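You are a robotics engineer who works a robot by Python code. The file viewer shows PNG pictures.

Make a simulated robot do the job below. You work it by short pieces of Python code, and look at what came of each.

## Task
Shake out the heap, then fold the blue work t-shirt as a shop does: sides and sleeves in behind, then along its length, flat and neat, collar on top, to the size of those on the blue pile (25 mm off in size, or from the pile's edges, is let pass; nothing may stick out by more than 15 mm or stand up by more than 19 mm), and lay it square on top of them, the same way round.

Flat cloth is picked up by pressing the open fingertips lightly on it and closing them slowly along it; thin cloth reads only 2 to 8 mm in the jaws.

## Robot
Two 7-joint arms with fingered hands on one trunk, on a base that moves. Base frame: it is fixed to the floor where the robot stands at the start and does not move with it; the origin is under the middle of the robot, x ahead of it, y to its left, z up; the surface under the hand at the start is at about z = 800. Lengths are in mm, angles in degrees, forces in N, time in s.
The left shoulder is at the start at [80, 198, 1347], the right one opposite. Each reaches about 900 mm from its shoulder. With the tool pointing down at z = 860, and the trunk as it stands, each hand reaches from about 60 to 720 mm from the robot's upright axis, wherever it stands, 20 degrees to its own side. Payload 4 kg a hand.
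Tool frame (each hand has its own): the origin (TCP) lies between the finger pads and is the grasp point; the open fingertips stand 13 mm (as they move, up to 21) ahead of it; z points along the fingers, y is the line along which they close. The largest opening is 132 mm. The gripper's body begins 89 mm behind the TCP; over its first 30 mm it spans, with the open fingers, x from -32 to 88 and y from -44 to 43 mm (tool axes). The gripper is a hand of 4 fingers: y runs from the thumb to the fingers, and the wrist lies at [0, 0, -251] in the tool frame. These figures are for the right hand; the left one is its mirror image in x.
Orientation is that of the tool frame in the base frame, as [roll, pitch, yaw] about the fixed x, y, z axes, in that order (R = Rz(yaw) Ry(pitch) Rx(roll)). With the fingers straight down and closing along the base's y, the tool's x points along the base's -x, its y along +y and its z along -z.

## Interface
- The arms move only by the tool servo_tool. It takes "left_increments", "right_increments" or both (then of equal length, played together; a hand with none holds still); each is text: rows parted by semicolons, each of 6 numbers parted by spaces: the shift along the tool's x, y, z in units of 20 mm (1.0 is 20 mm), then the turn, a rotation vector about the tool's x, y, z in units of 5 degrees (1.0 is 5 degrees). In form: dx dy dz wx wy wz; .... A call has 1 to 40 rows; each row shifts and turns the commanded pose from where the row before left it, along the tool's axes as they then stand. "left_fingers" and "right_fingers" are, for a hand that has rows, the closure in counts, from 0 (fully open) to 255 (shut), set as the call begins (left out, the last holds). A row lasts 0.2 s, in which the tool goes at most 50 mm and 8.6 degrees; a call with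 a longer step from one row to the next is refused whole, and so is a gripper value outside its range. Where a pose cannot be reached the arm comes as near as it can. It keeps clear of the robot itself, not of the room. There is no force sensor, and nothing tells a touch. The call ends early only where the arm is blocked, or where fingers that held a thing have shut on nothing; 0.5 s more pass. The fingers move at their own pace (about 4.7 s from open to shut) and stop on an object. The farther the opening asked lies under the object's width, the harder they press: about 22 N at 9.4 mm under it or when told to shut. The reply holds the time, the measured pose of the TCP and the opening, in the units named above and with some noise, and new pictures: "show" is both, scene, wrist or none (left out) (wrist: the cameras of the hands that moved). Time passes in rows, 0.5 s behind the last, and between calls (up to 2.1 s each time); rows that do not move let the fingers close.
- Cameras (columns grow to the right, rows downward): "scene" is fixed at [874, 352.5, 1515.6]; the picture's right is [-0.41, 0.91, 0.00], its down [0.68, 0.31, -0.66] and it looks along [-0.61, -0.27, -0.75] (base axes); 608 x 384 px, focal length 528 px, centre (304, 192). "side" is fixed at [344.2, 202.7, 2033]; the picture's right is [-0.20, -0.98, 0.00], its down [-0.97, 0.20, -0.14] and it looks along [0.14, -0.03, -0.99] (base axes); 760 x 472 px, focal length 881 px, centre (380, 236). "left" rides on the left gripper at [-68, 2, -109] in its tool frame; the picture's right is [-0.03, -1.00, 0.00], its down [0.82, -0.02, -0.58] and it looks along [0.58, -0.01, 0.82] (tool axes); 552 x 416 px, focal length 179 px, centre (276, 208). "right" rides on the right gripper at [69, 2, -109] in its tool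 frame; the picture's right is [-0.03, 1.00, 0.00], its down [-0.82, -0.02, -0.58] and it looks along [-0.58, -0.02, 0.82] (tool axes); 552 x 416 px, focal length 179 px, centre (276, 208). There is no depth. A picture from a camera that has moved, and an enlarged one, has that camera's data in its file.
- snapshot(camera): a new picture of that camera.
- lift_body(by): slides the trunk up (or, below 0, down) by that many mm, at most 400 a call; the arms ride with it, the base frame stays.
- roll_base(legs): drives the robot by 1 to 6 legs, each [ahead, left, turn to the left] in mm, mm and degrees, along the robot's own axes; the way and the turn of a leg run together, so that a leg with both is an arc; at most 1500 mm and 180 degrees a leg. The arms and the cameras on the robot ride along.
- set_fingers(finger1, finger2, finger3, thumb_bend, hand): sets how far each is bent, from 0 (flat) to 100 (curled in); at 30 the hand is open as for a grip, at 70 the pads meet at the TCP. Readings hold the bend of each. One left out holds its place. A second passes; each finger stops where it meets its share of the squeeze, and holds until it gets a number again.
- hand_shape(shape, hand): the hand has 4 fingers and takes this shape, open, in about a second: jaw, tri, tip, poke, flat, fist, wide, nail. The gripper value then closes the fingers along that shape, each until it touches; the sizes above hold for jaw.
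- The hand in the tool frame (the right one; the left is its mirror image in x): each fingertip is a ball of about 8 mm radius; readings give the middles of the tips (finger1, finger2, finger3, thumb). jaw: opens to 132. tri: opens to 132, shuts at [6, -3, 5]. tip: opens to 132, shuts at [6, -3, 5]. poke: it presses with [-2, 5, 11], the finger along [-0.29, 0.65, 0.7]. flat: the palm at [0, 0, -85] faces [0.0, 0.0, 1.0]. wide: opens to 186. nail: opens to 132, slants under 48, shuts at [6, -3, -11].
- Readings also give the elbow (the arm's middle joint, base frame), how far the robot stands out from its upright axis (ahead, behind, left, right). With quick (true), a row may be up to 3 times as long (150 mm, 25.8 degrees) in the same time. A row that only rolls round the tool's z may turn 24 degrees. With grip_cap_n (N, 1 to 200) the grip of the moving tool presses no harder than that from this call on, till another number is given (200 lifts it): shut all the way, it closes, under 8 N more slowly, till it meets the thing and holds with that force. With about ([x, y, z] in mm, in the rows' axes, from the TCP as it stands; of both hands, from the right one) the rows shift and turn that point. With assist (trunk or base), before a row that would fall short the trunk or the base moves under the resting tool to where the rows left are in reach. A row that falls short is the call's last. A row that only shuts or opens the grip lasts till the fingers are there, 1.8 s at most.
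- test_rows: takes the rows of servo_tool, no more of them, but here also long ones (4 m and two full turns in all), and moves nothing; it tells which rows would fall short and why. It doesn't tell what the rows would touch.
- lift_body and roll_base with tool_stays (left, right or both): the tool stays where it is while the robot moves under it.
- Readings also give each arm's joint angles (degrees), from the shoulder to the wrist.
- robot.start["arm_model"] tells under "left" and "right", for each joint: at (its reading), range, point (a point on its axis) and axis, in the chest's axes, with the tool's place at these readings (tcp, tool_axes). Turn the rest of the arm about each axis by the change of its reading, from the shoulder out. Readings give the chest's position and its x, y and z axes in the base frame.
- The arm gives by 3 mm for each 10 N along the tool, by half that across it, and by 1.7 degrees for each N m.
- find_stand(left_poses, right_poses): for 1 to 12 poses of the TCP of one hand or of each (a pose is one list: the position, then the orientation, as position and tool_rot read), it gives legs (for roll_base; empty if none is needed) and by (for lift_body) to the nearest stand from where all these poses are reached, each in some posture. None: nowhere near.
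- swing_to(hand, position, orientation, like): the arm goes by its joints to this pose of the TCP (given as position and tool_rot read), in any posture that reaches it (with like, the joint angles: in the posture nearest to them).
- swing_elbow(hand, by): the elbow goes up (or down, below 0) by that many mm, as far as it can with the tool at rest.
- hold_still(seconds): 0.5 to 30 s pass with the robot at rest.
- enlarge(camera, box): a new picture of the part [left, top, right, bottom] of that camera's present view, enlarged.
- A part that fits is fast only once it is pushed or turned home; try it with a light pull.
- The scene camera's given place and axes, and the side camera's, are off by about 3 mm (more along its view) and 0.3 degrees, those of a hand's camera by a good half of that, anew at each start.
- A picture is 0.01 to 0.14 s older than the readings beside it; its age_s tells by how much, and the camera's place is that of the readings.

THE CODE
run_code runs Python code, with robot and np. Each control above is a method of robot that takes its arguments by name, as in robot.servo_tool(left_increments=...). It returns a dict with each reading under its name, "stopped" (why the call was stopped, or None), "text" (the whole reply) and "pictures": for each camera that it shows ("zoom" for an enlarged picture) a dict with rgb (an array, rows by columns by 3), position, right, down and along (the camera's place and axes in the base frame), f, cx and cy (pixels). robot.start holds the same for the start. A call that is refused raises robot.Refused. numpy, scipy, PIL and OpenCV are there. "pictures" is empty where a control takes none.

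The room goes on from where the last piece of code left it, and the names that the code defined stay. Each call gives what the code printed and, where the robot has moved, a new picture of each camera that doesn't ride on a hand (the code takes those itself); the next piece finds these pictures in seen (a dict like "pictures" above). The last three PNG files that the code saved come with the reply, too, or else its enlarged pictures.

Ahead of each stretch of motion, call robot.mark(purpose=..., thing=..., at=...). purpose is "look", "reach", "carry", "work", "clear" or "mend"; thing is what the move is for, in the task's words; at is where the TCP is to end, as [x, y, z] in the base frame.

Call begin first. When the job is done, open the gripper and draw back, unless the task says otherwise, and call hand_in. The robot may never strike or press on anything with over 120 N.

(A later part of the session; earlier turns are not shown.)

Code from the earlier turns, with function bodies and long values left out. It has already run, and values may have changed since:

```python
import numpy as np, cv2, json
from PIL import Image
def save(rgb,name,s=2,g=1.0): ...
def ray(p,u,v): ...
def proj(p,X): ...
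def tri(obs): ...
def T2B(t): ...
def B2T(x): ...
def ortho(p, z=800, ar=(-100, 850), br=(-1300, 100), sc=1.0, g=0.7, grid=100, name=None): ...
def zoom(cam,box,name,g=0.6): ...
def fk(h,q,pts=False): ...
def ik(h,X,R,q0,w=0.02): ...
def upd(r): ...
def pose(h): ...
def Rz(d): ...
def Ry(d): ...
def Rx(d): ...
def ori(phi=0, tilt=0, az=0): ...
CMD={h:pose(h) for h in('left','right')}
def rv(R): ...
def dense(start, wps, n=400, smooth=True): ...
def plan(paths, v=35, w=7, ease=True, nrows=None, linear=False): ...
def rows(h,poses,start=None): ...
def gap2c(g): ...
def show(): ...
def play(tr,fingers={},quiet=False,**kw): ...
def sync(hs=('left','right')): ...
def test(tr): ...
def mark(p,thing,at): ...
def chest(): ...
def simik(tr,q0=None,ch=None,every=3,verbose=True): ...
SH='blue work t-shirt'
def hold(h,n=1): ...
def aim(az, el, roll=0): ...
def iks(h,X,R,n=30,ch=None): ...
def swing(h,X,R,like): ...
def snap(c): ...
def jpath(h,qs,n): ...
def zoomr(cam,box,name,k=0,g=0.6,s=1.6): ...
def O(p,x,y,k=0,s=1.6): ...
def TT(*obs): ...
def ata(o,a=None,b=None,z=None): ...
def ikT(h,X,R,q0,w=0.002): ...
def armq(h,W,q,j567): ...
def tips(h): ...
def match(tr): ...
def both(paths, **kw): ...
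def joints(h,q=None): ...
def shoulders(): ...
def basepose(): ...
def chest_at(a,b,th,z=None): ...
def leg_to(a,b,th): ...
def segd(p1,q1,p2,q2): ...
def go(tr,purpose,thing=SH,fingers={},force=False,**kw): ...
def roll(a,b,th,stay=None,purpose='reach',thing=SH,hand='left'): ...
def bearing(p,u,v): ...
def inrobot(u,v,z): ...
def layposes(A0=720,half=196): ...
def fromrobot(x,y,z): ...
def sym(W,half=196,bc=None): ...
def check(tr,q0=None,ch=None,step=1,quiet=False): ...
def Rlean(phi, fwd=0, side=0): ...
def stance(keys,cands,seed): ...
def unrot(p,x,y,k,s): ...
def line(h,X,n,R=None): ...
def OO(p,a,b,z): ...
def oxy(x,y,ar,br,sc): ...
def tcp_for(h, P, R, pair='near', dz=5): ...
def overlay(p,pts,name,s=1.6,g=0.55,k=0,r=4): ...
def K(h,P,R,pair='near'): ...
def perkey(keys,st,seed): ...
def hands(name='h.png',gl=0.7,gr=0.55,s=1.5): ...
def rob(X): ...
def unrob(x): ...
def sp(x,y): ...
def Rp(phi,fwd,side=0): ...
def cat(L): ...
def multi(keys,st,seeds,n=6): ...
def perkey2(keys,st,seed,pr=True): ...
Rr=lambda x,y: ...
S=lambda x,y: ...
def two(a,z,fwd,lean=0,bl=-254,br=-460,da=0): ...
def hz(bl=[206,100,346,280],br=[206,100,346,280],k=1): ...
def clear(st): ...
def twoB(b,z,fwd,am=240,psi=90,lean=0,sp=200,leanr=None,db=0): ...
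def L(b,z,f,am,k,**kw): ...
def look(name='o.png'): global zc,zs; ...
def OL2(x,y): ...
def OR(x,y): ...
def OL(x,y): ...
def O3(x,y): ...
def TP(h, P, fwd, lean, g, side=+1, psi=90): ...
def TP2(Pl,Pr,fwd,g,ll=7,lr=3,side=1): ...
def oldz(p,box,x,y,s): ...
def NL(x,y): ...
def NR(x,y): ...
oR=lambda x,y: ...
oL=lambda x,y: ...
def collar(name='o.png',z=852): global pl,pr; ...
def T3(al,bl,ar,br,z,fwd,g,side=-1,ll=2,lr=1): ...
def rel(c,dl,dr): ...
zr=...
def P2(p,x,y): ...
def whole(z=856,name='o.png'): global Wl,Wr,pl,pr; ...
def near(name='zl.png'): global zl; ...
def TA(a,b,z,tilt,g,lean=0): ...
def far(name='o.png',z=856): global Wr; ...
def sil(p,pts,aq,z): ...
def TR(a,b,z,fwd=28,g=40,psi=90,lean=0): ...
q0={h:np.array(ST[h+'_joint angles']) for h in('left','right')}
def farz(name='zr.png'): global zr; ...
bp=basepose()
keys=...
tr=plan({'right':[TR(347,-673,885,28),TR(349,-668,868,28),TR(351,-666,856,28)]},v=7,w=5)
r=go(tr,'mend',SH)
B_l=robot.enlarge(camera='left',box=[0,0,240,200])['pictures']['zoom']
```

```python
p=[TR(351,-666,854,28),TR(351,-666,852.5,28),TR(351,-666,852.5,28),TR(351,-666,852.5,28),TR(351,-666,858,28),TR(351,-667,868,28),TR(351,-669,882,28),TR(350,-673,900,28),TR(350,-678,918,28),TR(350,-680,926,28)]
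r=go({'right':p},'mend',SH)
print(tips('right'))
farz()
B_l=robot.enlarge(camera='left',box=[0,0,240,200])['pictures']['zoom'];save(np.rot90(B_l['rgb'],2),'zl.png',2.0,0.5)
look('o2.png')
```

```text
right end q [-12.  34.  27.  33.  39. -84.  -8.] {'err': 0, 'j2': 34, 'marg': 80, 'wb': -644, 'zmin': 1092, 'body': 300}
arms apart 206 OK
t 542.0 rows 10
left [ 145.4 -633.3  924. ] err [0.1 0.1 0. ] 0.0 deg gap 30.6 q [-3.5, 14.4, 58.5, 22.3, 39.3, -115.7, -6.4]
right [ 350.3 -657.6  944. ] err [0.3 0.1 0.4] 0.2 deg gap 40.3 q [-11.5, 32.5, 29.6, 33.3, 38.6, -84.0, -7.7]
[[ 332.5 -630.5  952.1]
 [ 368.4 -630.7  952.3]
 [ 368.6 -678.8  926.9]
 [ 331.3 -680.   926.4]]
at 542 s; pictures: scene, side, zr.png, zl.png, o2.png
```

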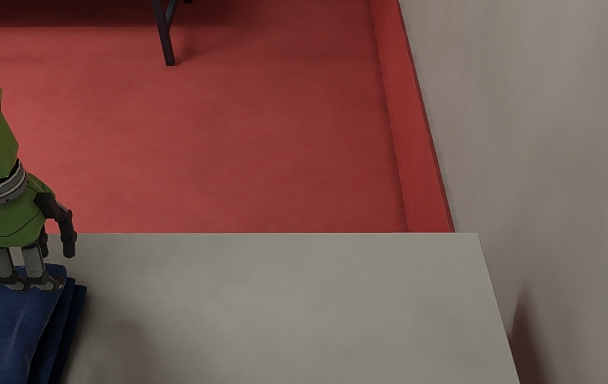

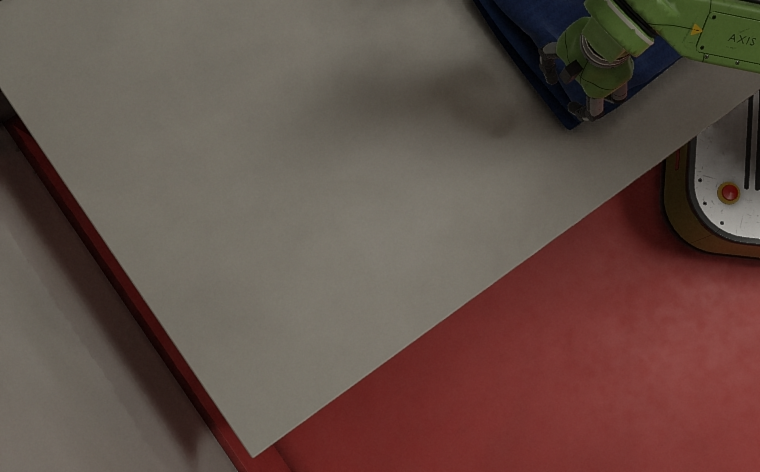

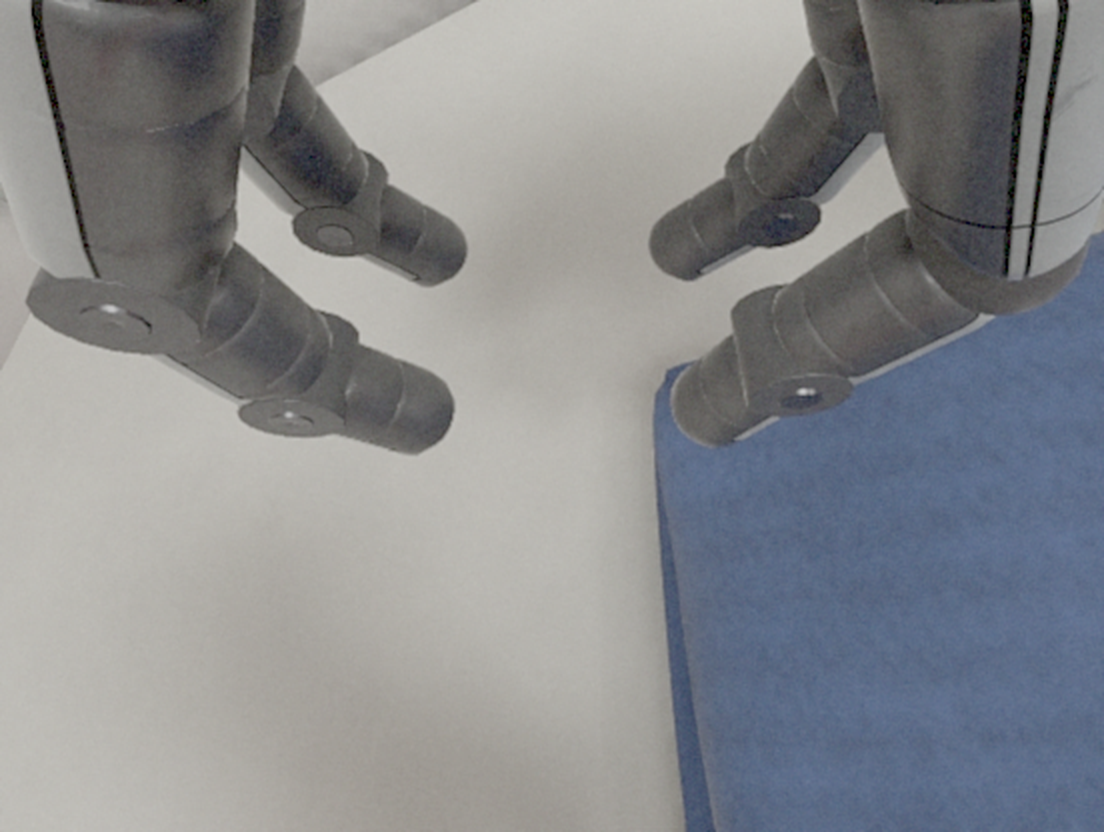

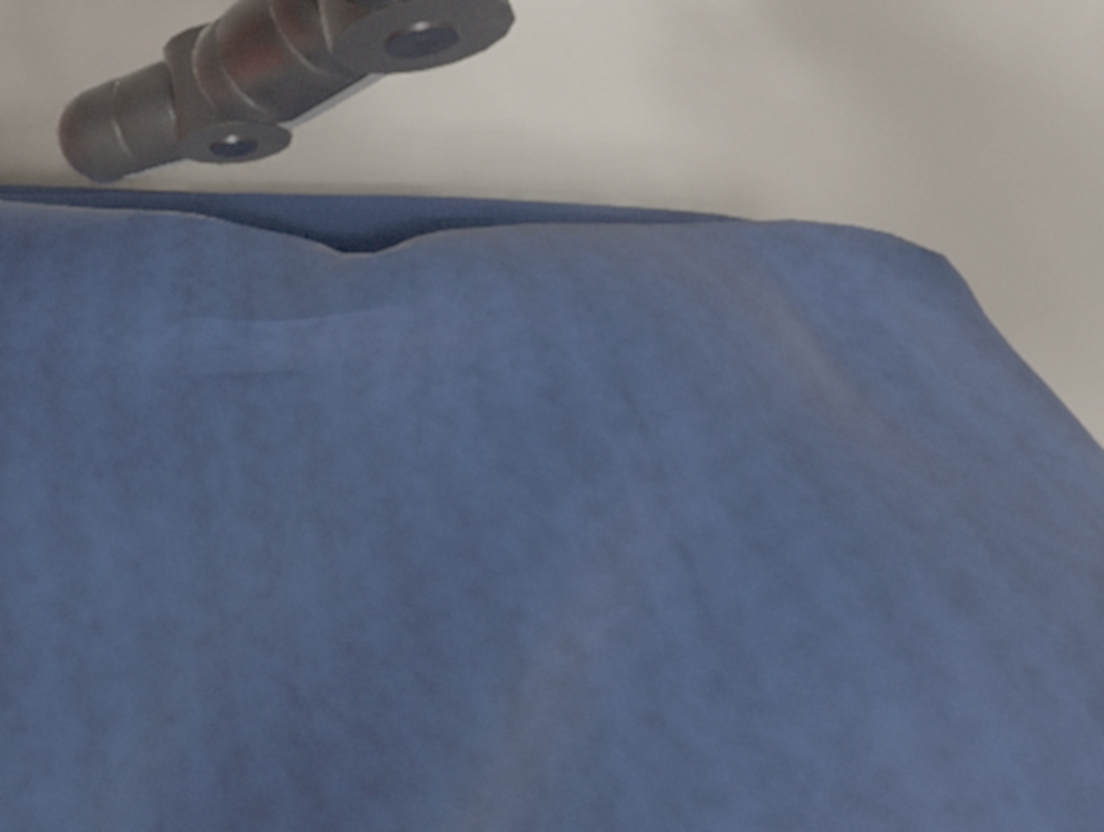

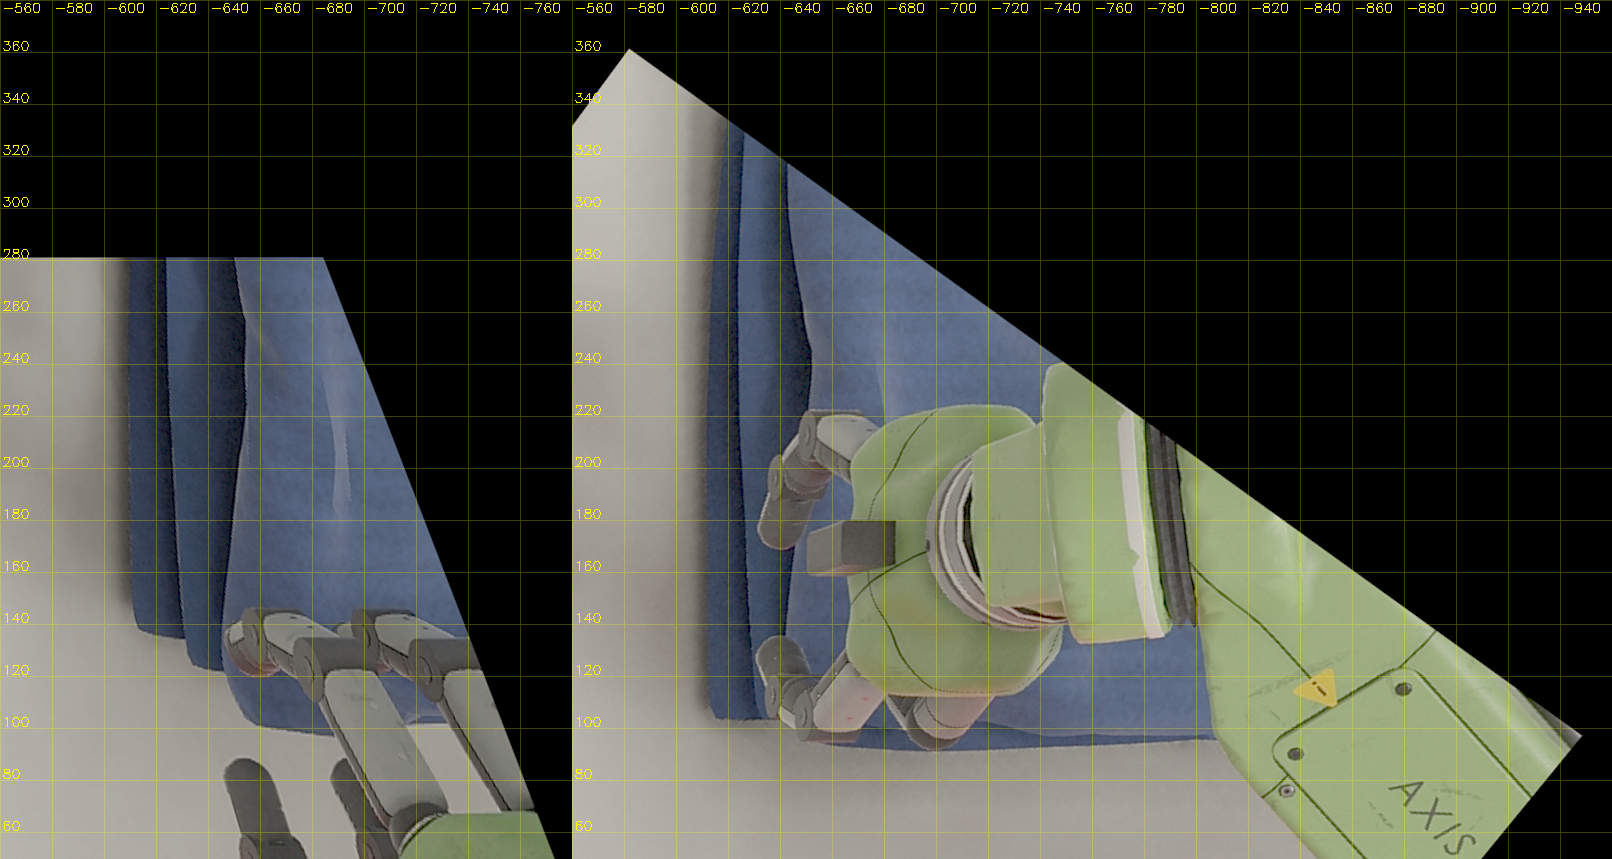

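```python
print('far corner',TT(P2(B_l,944,256),P2(zr,668,372)))
from scipy import ndimage as ndi
def tiles(cam,boxes): return [robot.enlarge(camera=cam,box=b)['pictures']['zoom'] for b in boxes]
def mosaic(ps,z,ar,br,sc):
    out=None
    for p in ps:
        im=ortho(p,z,ar,br,sc,1.0,grid=0).astype(np.float32)
        ok=ndi.binary_erosion(im.sum(-1)>0,iterations=3)&(im[...,2]>1.22*im[...,0])&(im[...,2]>1.1*im[...,1])
        g=np.log(im.sum(-1)+5)
        if out is None: out=np.zeros_like(g);m=np.zeros(g.shape,bool)
        w=ok&~m;out[w]=g[w];m|=w
    return out,m
def hp(g,m,s1,s2):
    f=m.astype(np.float32)
    a=cv2.GaussianBlur(g*f,(0,0),s1)/(cv2.GaussianBlur(f,(0,0),s1)+1e-4);b=cv2.GaussianBlur(g*f,(0,0),s2)/(cv2.GaussianBlur(f,(0,0),s2)+1e-4)
    return np.clip(a-b,-.04,.04)*ndi.binary_erosion(m,iterations=4)
def sweep(A,B,ar,br,zs=np.arange(840,890,1.0),sc=1.6,win=7):
    C=[]
    for z in zs:
        a,ma=mosaic(A,z,ar,br,sc);b,mb=mosaic(B,z,ar,br,sc);m=ma&mb
        a=hp(a,ma,0.9,3.5)*m;b=hp(b,mb,0.9,3.5)*m;G=lambda x:cv2.GaussianBlur(x.astype(np.float32),(0,0),win*sc)
        C.append(G(a*b)/np.sqrt(G(a*a)*G(b*b)+1e-14)*(G(m)>0.5))
    C=np.array(C);return zs[C.argmax(0)],C.max(0),sc
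def table(H,Q,sc,ar,br,st=20,th=0.25):
    bs=np.arange(br[1]-10,br[0],-st);print('    ',' '.join('%4d'%b for b in bs))
    for a in np.arange(ar[1]-10,ar[0],-st):
        print('%4d'%a,' '.join(('%4d'%H[int((ar[1]-a)*sc),int((br[1]-b)*sc)] if Q[int((ar[1]-a)*sc),int((br[1]-b)*sc)]>th else '   .') for b in bs))
L1=tiles('left',[[0,0,184,138],[0,100,184,238],[150,0,334,138],[290,0,474,138]])
R1=tiles('right',[[40,0,224,138],[40,100,224,238],[150,0,334,138]])
ar,br=(220,390),(-770,-630)
H,Q,sc=sweep(L1,R1,ar,br);table(H,Q,sc,ar,br,10);print(np.percentile(Q,[50,75,90]))
Image.fromarray(np.uint8(np.clip((H-840)*5,0,255)*(Q>0.25))).resize((448,544)).save('o.png')
```

```text
far corner (array([ 368.3, -652.8,  865.7]), [[0.8, 2.9], [-2.0, 0.1]])
     -640 -650 -660 -670 -680 -690 -700 -710 -720 -730 -740 -750 -760
 380    .    .    .    .    .    .    .    .    .    .    .    .    .
 370    .    .    .    .    .    .    .    .    .    .    .    .    .
 360    .    .    .    .    .    .    .    .    .    .    .    .    .
 350    .    .    .    .    .    .    .    .    .    .    .    .    .
 340    .    .    .    .    .    .    .    .    .    .    .    .    .
 330    .    .    .    .    .    .    .    .    .    .    .    .    .
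 320    .    .    .    .    .    .    .    .  878    .    .    .    .
 310    .  875    .    .    .    .  889    .  878    .    .    .    .
 300    .    .  886    .    .    .    .    .  876  874    .    .    .
 290    .    .  887    .    .    .    .    .    .    .    .    .    .
 280    .  879  885    .    .  887  887    .  868    .  846    .    .
 270    .  881  885  884    .  872  885  884    .    .    .    .    .
 260    .  882  885  885  885  884  884  884  864  863  860    .    .
 250    .  878  876  886  883  884    .    .  864    .    .    .    .
 240    .    .    .    .    .    .    .    .    .    .    .    .    .
 230    .    .    .    .    .    .    .    .    .    .    .    .    .
[0.  0.2 0.3]
at 542 s; pictures: o.png
```

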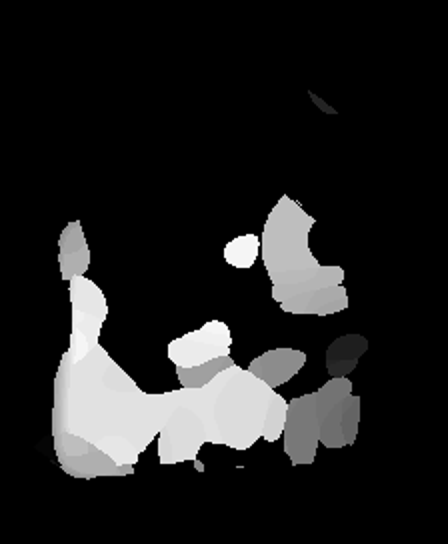

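```python
sync();show()
pl,pr=hands('h.png',s=1.6)
whole(862,'o.png')
look('l.png')
```

```text
left [ 145.4 -633.3  924. ] err [0. 0. 0.] 0.0 deg gap 30.6 q [-3.5, 14.4, 58.5, 22.3, 39.3, -115.7, -6.4]
right [ 350.3 -657.6  944. ] err [0. 0. 0.] 0.0 deg gap 40.3 q [-11.5, 32.5, 29.6, 33.3, 38.6, -84.0, -7.7]
at 542 s; pictures: h.png, o.png, l.png
```

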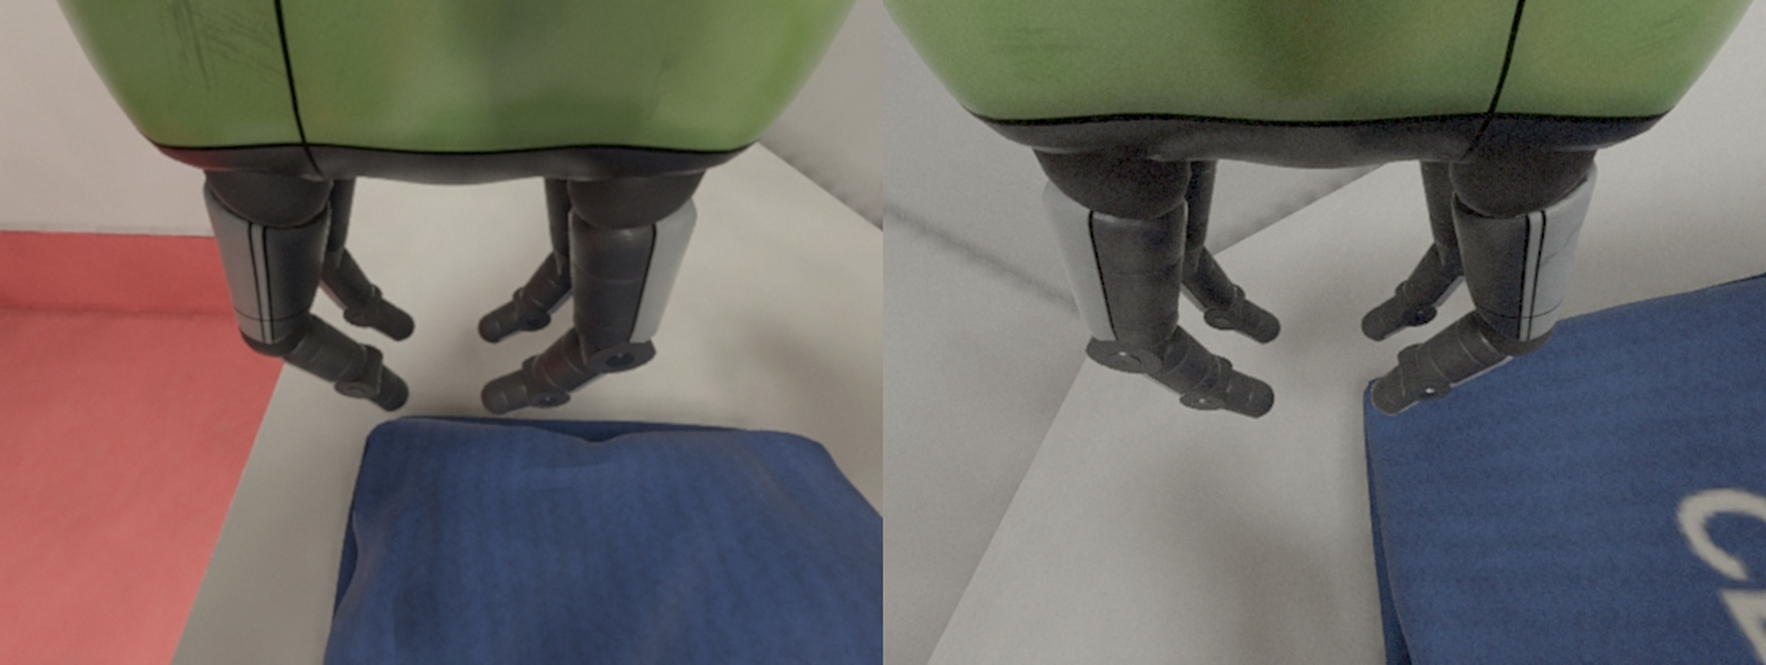

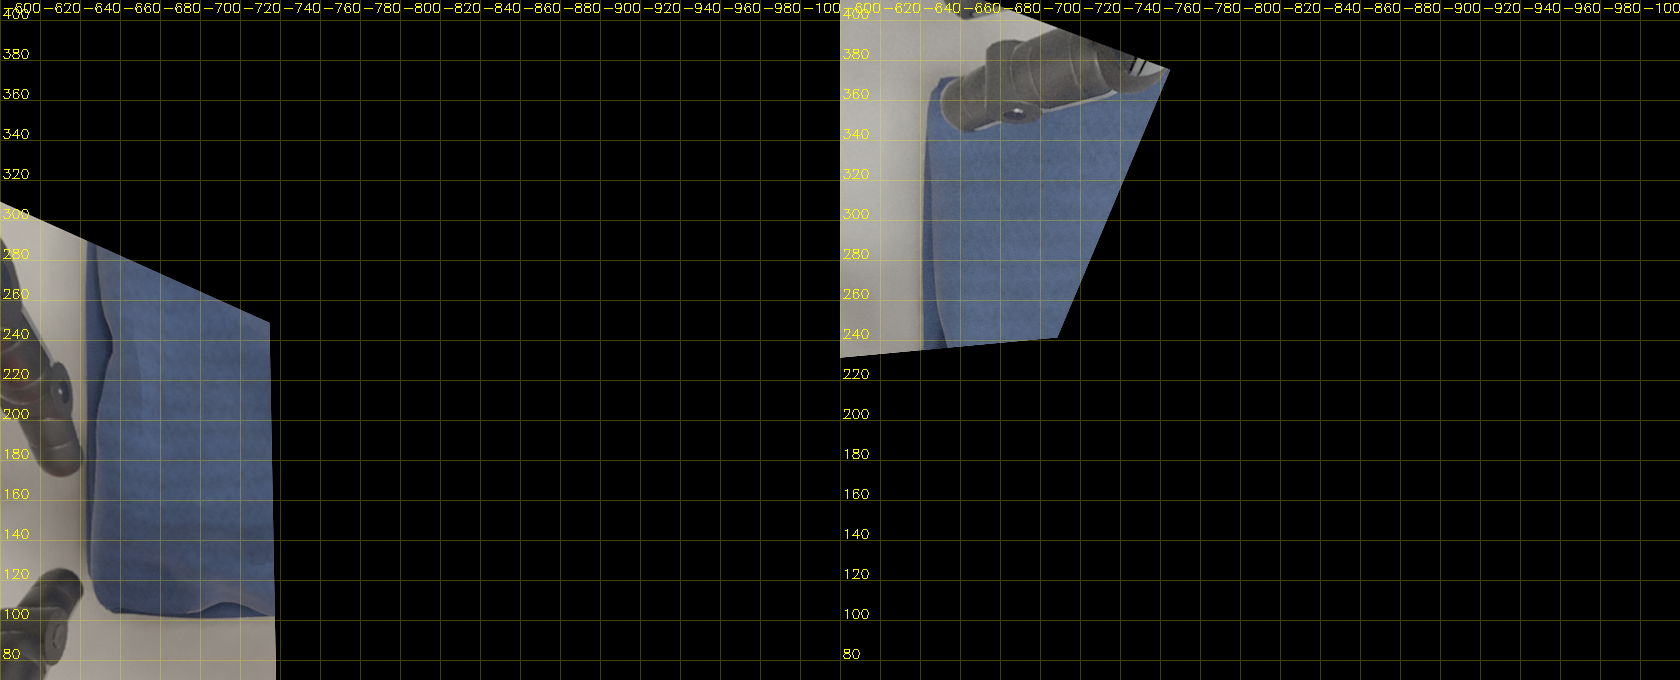

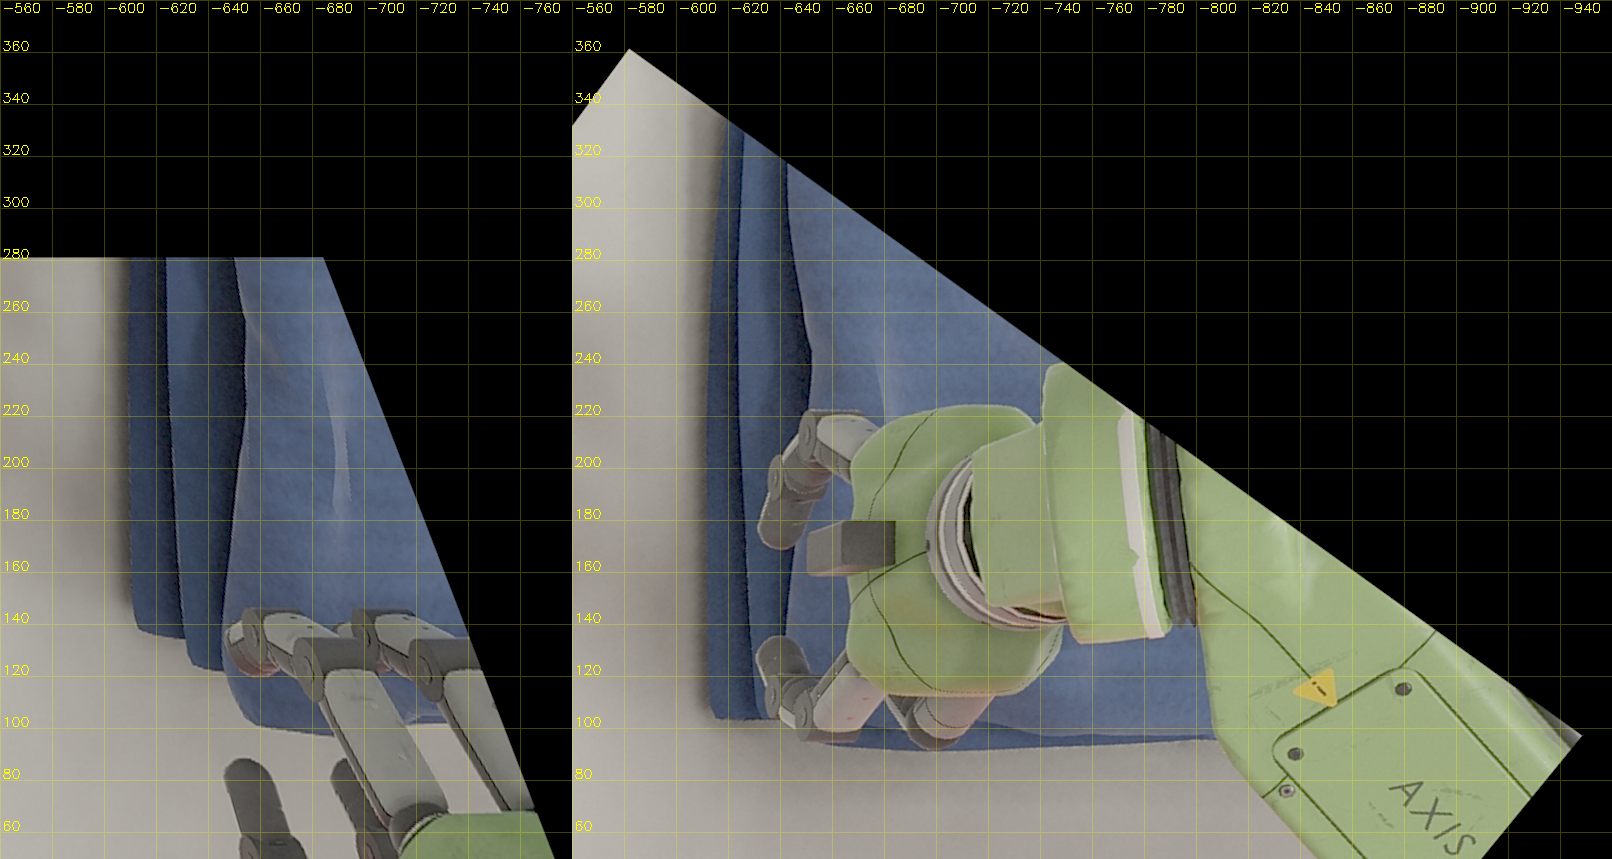

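```python
def boxes_for(cam,ar,br,z=865,size=92,ov=12):
    p=snap(cam)
    A,B=np.meshgrid(np.linspace(*ar,30),np.linspace(*br,30));X=T2B(np.stack([A,B,np.full_like(A,z)],-1))
    uv=proj(p,X).reshape(-1,2);dep=((X-np.array(p['position']))@np.array(p['along'])).ravel()
    H,W=p['rgb'].shape[:2]
    m=(dep>10)&(uv[:,0]>0)&(uv[:,0]<W)&(uv[:,1]>0)&(uv[:,1]<H);uv=uv[m]
    sw,sh=size,int(size*H/W);out=[]
    for x in np.arange(max(0,uv[:,0].min()-6),uv[:,0].max(),sw-ov):
        for y in np.arange(max(0,uv[:,1].min()-6),uv[:,1].max(),sh-ov):
            x0=int(min(x,W-sw));y0=int(min(y,H-sh))
            if ((uv[:,0]>x0)&(uv[:,0]<x0+sw)&(uv[:,1]>y0)&(uv[:,1]<y0+sh)).any(): out.append([x0,y0,x0+sw,y0+sh])
    return out
ar,br=(90,390),(-790,-630)
Ts={}
for cam,size in(('left',140),('right',140),('side',130),('scene',105)):
    bx=boxes_for(cam,ar,br,size=size);print(cam,len(bx));Ts[cam]=tiles(cam,bx)
for A,B in(('left','right'),('left','side'),('right','side'),('side','scene'),('left','scene')):
    H,Q,sc=sweep(Ts[A],Ts[B],ar,br,zs=np.arange(845,900,1.0))
    print(A,B);table(H,Q,sc,ar,br,20,0.3)
```

```text
left 6
right 9
side 4
scene 3
left right
     -640 -660 -680 -700 -720 -740 -760 -780
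 380    .    .    .    .    .    .    .    .
 360    .    .    .    .    .    .    .    .
 340    .    .    .    .    .    .    .    .
 320    .    .    .    .  877    .    .    .
 300    .  885    .    .  891    .    .    .
 280    .  896    .    .    .  847    .    .
 260    .  886  896  896    .    .    .    .
 240    .    .    .    .    .    .    .    .
 220    .    .    .    .    .    .    .    .
 200    .    .    .    .    .    .    .    .
 180    .    .    .    .    .    .    .    .
 160    .    .    .    .    .    .    .    .
 140    .    .    .    .    .    .    .    .
 120    .    .    .    .    .    .    .    .
 100    .    .    .    .    .    .    .    .
left side
     -640 -660 -680 -700 -720 -740 -760 -780
 380    .    .    .    .    .    .    .    .
 360    .    .    .    .    .    .    .    .
 340    .    .    .    .    .    .    .    .
 320    .    .    .    .    .    .    .    .
 300  848  849    .    .    .    .    .    .
 280  849    .    .    .    .    .    .    .
 260    .    .    .    .    .    .    .    .
 240    .  846    .    .    .    .    .    .
 220    .  888  871    .    .    .    .    .
 200    .    .    .    .    .    .    .    .
 180    .    .    .    .    .    .    .    .
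 160    .    .    .    .    .    .    .    .
 140    .  850    .    .    .    .    .    .
 120    .    .    .    .    .    .    .    .
 100    .    .    .    .    .    .    .    .
right side
     -640 -660 -680 -700 -720 -740 -760 -780
 380    .    .    .    .    .    .    .    .
 360    .    .    .    .    .    .    .    .
 340    .    .    .    .    .    .    .    .
 320    .    .    .    .    .    .    .    .
 300  852    .    .    .    .    .    .    .
 280  854    .    .    .    .    .    .    .
 260  856  870  897  868    .    .    .    .
 240    .    .    .    .    .    .    .    .
 220    .    .    .    .    .    .    .    .
 200    .    .    .    .    .    .    .    .
 180    .    .    .    .    .    .    .    .
 160    .    .    .    .    .    .    .    .
 140    .    .    .    .    .    .    .    .
 120    .    .    .    .    .    .    .    .
 100    .    .    .    .    .    .    .    .
side scene
     -640 -660 -680 -700 -720 -740 -760 -780
 380    .    .    .    .    .    .    .    .
 360    .    .    .    .    .    .    .    .
 340    .    .    .    .    .    .    .    .
 320    .    .    .    .    .    .    .    .
 300    .    .    .    .    .    .    .    .
 280    .    .    .    .    .    .    .    .
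 260  884    .    .    .    .    .    .    .
 240  868  859    .    .    .    .    .    .
 220  865  899  890    .    .    .    .    .
 200    .    .    .    .    .    .    .    .
 180    .    .    .    .    .    .    .    .
 160  862    .    .    .    .    .    .    .
 140  859    .    .    .    .    .    .    .
 120    .    .    .    .    .    .    .    .
 100    .    .    .    .    .    .    .    .
left scene
     -640 -660 -680 -700 -720 -740 -760 -780
 380    .    .    .    .    .    .    .    .
 360    .    .    .    .    .    .    .    .
 340    .    .    .    .    .    .    .    .
 320    .    .    .    .    .    .    .    .
 300    .    .    .    .    .    .    .    .
 280    .    .    .    .    .    .    .    .
 260    .  894    .    .    .    .    .    .
 240    .  895    .    .    .    .    .    .
 220    .    .    .    .    .    .    .    .
 200    .    .    .    .    .    .    .    .
 180    .    .    .  863    .    .    .    .
 160    .    .    .    .    .    .    .    .
 140    .    .    .    .    .    .    .    .
 120    .  856    .    .    .    .    .    .
 100    .    .    .    .    .    .    .    .
at 542 s; pictures: 974_zoom.png, 975_zoom.png, 976_zoom.png
```

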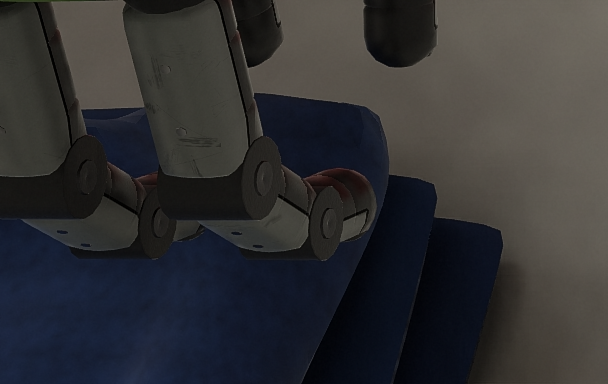

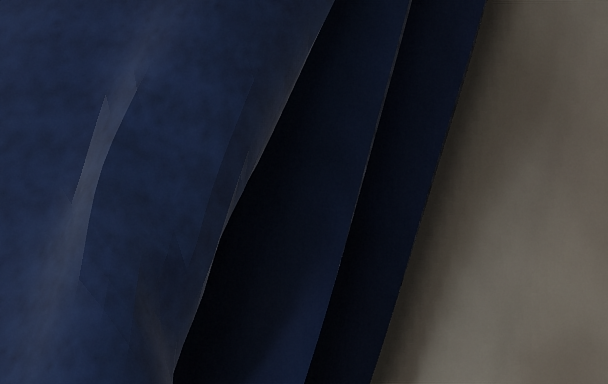

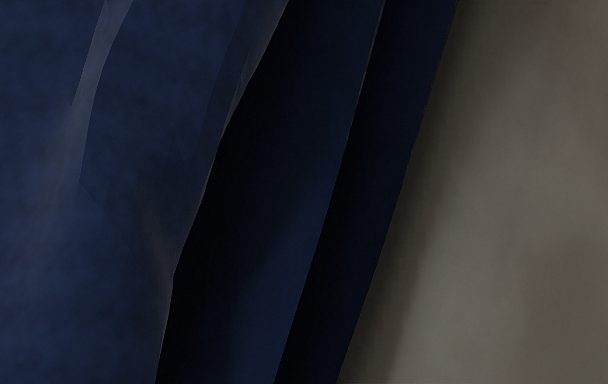

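```python
def TAc(a,b,z,g=31,tilt=0,lean=0): return TA(a-(g/2+8),b,z,tilt,g,lean)
print(CMD['left'],TAc(235,-690,900))
Lk=[TAc(215,-685,915),TAc(232,-692,890)]
Rk=[TR(345,-790,945,28,40),TR(340,-900,935,28,40)]
tr=plan({'left':Lk,'right':Rk},v=35)
print(check(tr),len(tr['left']))
```

```text
(array([ 145.4, -633.3,  924. ]), array([[ 0.,  1.,  0.],
       [ 1., -0., -0.],
       [-0.,  0., -1.]])) (array([ 235., -690.,  905.]), array([[ 0.,  1.,  0.],
       [ 1., -0.,  0.],
       [ 0.,  0., -1.]]))
left end q [ -14.   29.   42.   17.   34. -106.   -0.] {'err': 0, 'j2': 16, 'marg': 49, 'wb': -639, 'zmin': 1146, 'body': 273}
right end q [   4.  -18.   59.   69.   55. -110.   -7.] {'err': 0, 'j2': -18, 'marg': 54, 'wb': -666, 'zmin': 1101, 'body': 218}
arms apart 153 OK
True 9
at 542 s; pictures: none, as the robot has not moved
```

```python
Lk=[TAc(215,-685,918),TAc(232,-692,904)]
Rk=[TR(345,-800,945,28,40),TR(340,-915,935,28,40)]
tr=plan({'left':Lk,'right':Rk},v=35)
r=go(tr,'reach',SH)
if r:
    pl,pr=hands('h.png',s=1.6);look('l.png')
```

```text
left end q [ -14.   28.   44.   16.   35. -108.    1.] {'err': 0, 'j2': 16, 'marg': 49, 'wb': -639, 'zmin': 1160, 'body': 273}
right end q [   5.  -20.   60.   71.   56. -111.   -7.] {'err': 0, 'j2': -20, 'marg': 53, 'wb': -667, 'zmin': 1099, 'body': 213}
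arms apart 157 OK
t 544.3 rows 9
left [ 232.6 -691.6  908.8] err [ 0.6  0.4 -0.2] 0.2 deg gap 30.6 q [-14.3, 28.0, 45.5, 16.0, 35.1, -108.7, 0.9]
right [ 340.1 -892.9  953.2] err [ 0.1 -0.3  0.6] 0.2 deg gap 40.3 q [5.6, -21.0, 60.6, 71.8, 56.3, -111.1, -7.1]
at 544 s; pictures: scene, side, h.png, l.png
```

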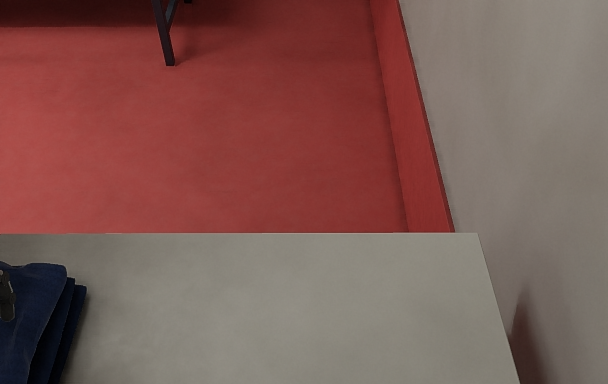

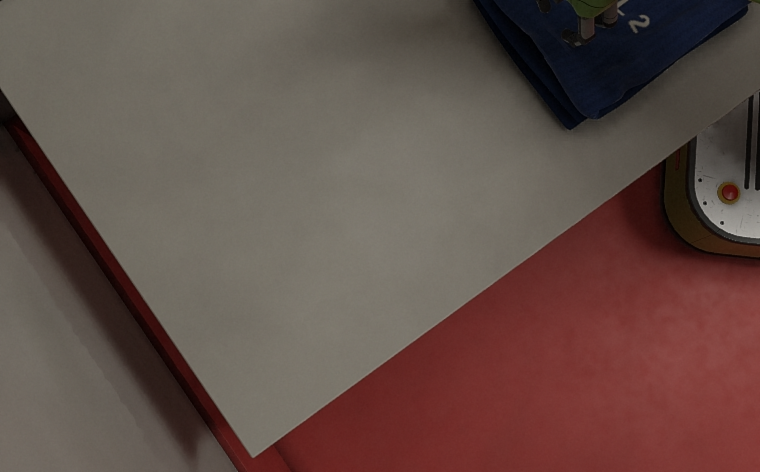

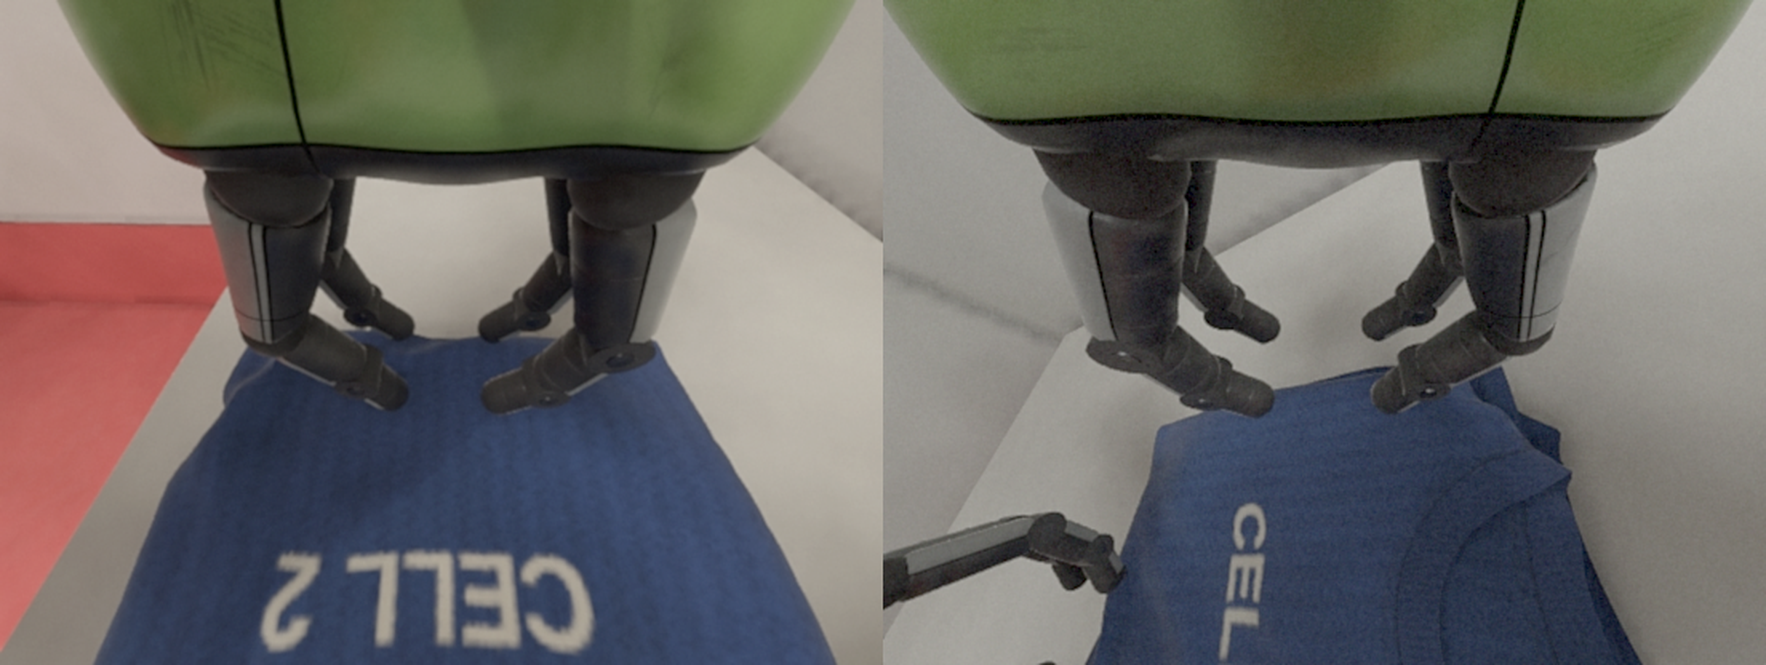

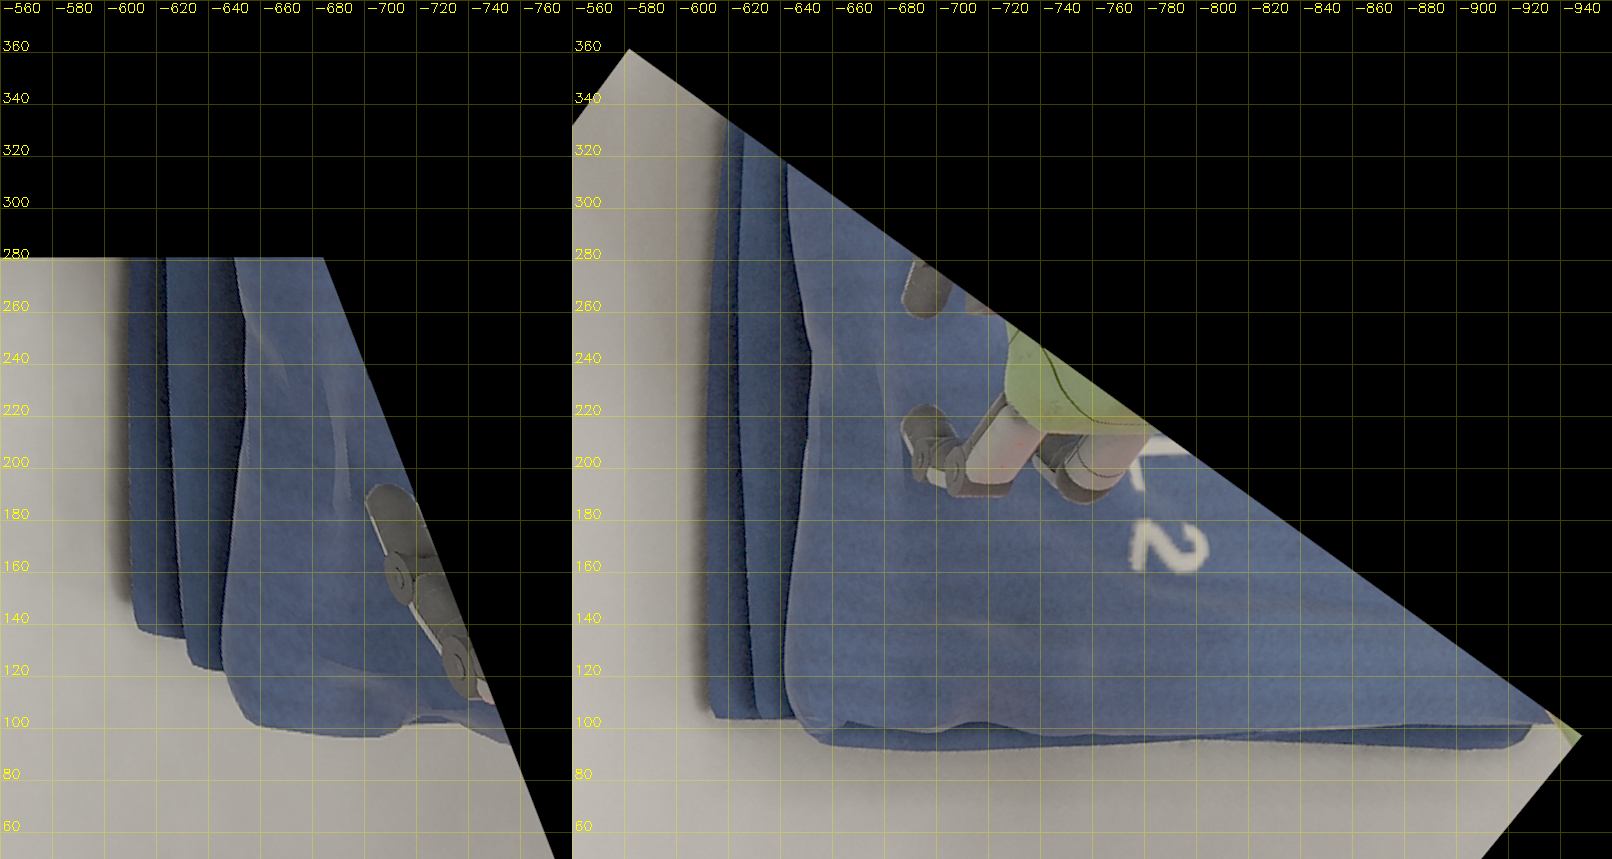

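```python
ar,br=(90,390),(-800,-630)
bx=boxes_for('left',ar,br,size=140);L2=tiles('left',bx)
H,Q,sc=sweep(Ts['left'],L2,ar,br,zs=np.arange(845,900,1.0));table(H,Q,sc,ar,br,14,0.3)
z1=robot.enlarge(camera='right',box=[100,0,330,200])['pictures']['zoom']
a=np.rot90(np.clip(255*(z1['rgb']/255.)**0.5,0,255).astype(np.uint8),2);save(a,'z.png',2)
z2=robot.enlarge(camera='right',box=[310,0,540,200])['pictures']['zoom']
a=np.rot90(np.clip(255*(z2['rgb']/255.)**0.5,0,255).astype(np.uint8),2);save(a,'z2.png',2)
```

```text
-640 -654 -668 -682 -696 -710 -724 -738 -752 -766 -780 -794
 380    .    .    .    .    .    .    .    .    .    .    .    .
 366    .    .  860  864  864    .    .    .    .    .    .    .
 352    .    .    .  865  867    .    .    .    .    .    .    .
 338    .    .    .  864  869  873    .    .    .    .    .    .
 324    .    .    .  865  871  873  874    .    .    .    .    .
 310    .    .    .    .  872  873  872  871    .    .    .    .
 296    .    .    .    .    .  871  869  867    .    .    .    .
 282    .  865  865    .    .  864  862  862    .    .    .    .
 268    .    .  865  865    .  862  860  857    .    .    .    .
 254    .    .  866  862  861  862  860  856    .    .    .    .
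 240    .    .  869    .  860  861  861    .    .    .    .    .
 226    .    .  872  862  860  859  859  860    .    .    .    .
 212    .    .    .  862  860  860  858  859    .    .    .    .
 198    .    .    .    .    .  862  860  859    .    .    .    .
 184    .  866    .    .    .  865  864  860    .    .    .    .
 170    .    .    .    .  864  864  865  865    .    .    .    .
 156    .    .    .  864  863  864  865  866    .    .    .    .
 142    .    .    .    .  865  866  867  868    .    .    .    .
 128    .    .    .  871    .    .  878  878    .    .    .    .
 114    .    .  856  870    .    .    .    .    .    .    .    .
 100    .    .    .    .    .    .    .    .    .    .    .    .
at 544 s; pictures: z.png, z2.png
```

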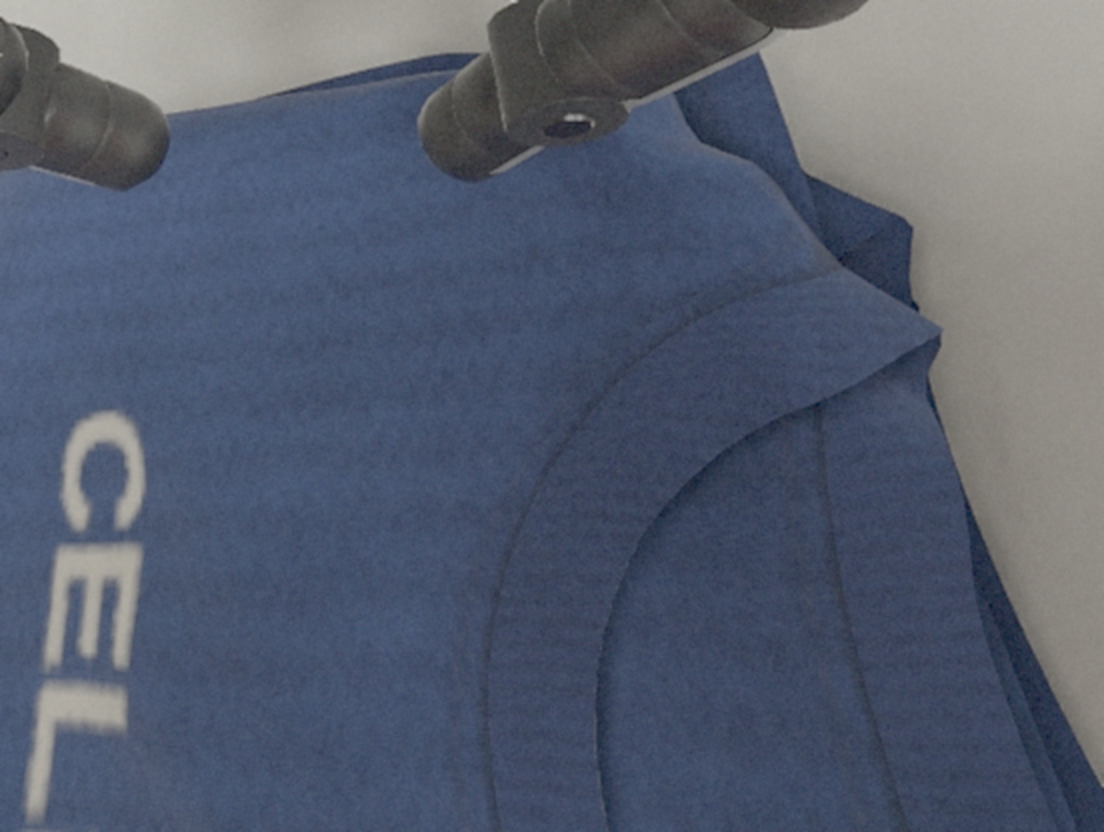

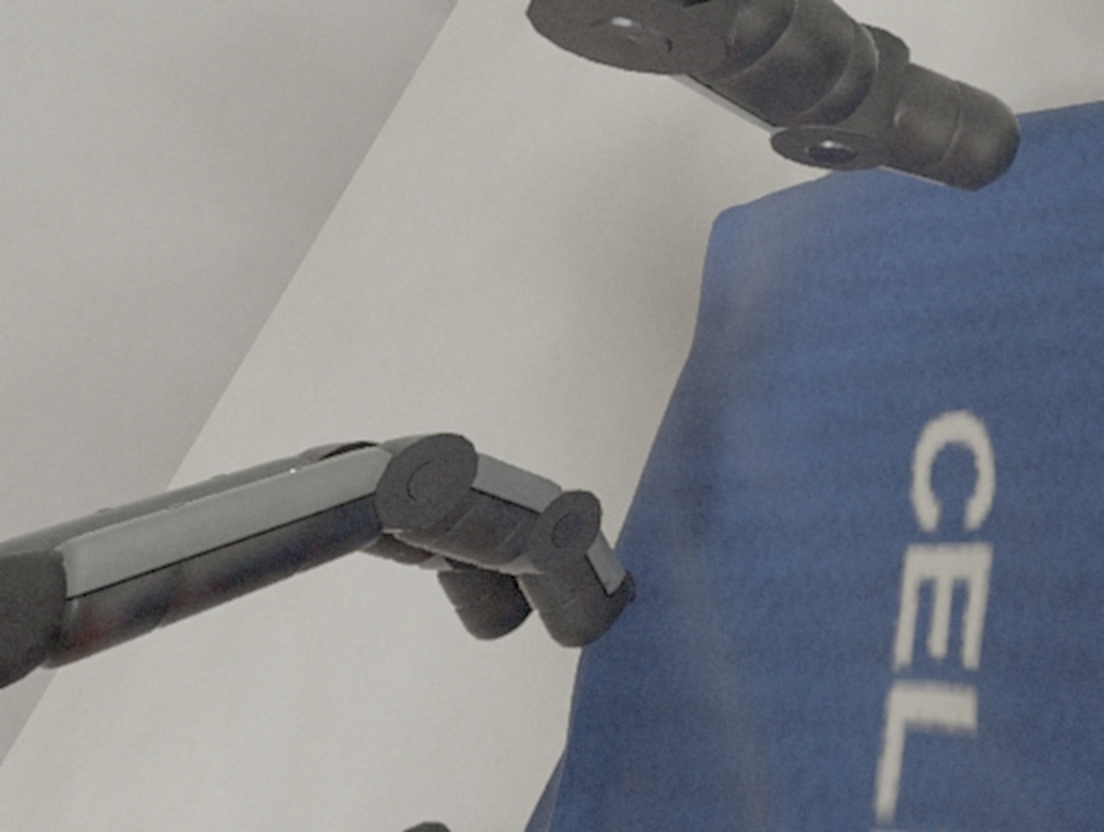

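```python
t1=plan({'left':[TAc(229,-688,872),TAc(228,-684,856)]},v=16)
t1['left']+= [t1['left'][-1]]*3
r=go(t1,'work',SH)
if r:
    pl,pr=hands('h.png',s=1.6)
    t2=plan({'left':[TAc(226,-684,884),TAc(195,-705,903),TAc(152,-733,902)]},v=30)
    print(check(t2))
```

```text
left end q [-13.  33.  34.  16.  31. -99.  -4.] {'err': 0, 'j2': 29, 'marg': 56, 'wb': -684, 'zmin': 1112, 'body': 286}
arms apart 230 OK
t 546.3 rows 9
left [ 229.  -684.1  862.1] err [ 1.  -0.1  1.1] 0.2 deg gap 31.3 q [-13.6, 31.8, 35.2, 16.2, 30.6, -99.8, -4.0]
right [ 340.1 -893.2  952.9] err [ 0.1 -0.6  0.3] 0.2 deg gap 40.3 q [5.5, -21.0, 60.6, 71.7, 56.2, -111.0, -7.2]
left end q [ -13.   -3.   71.   28.   40. -118.    4.] {'err': 0, 'j2': -3, 'marg': 46, 'wb': -684, 'zmin': 1120, 'body': 242}
arms apart 239 OK
True
at 546 s; pictures: scene, side, h.png
```

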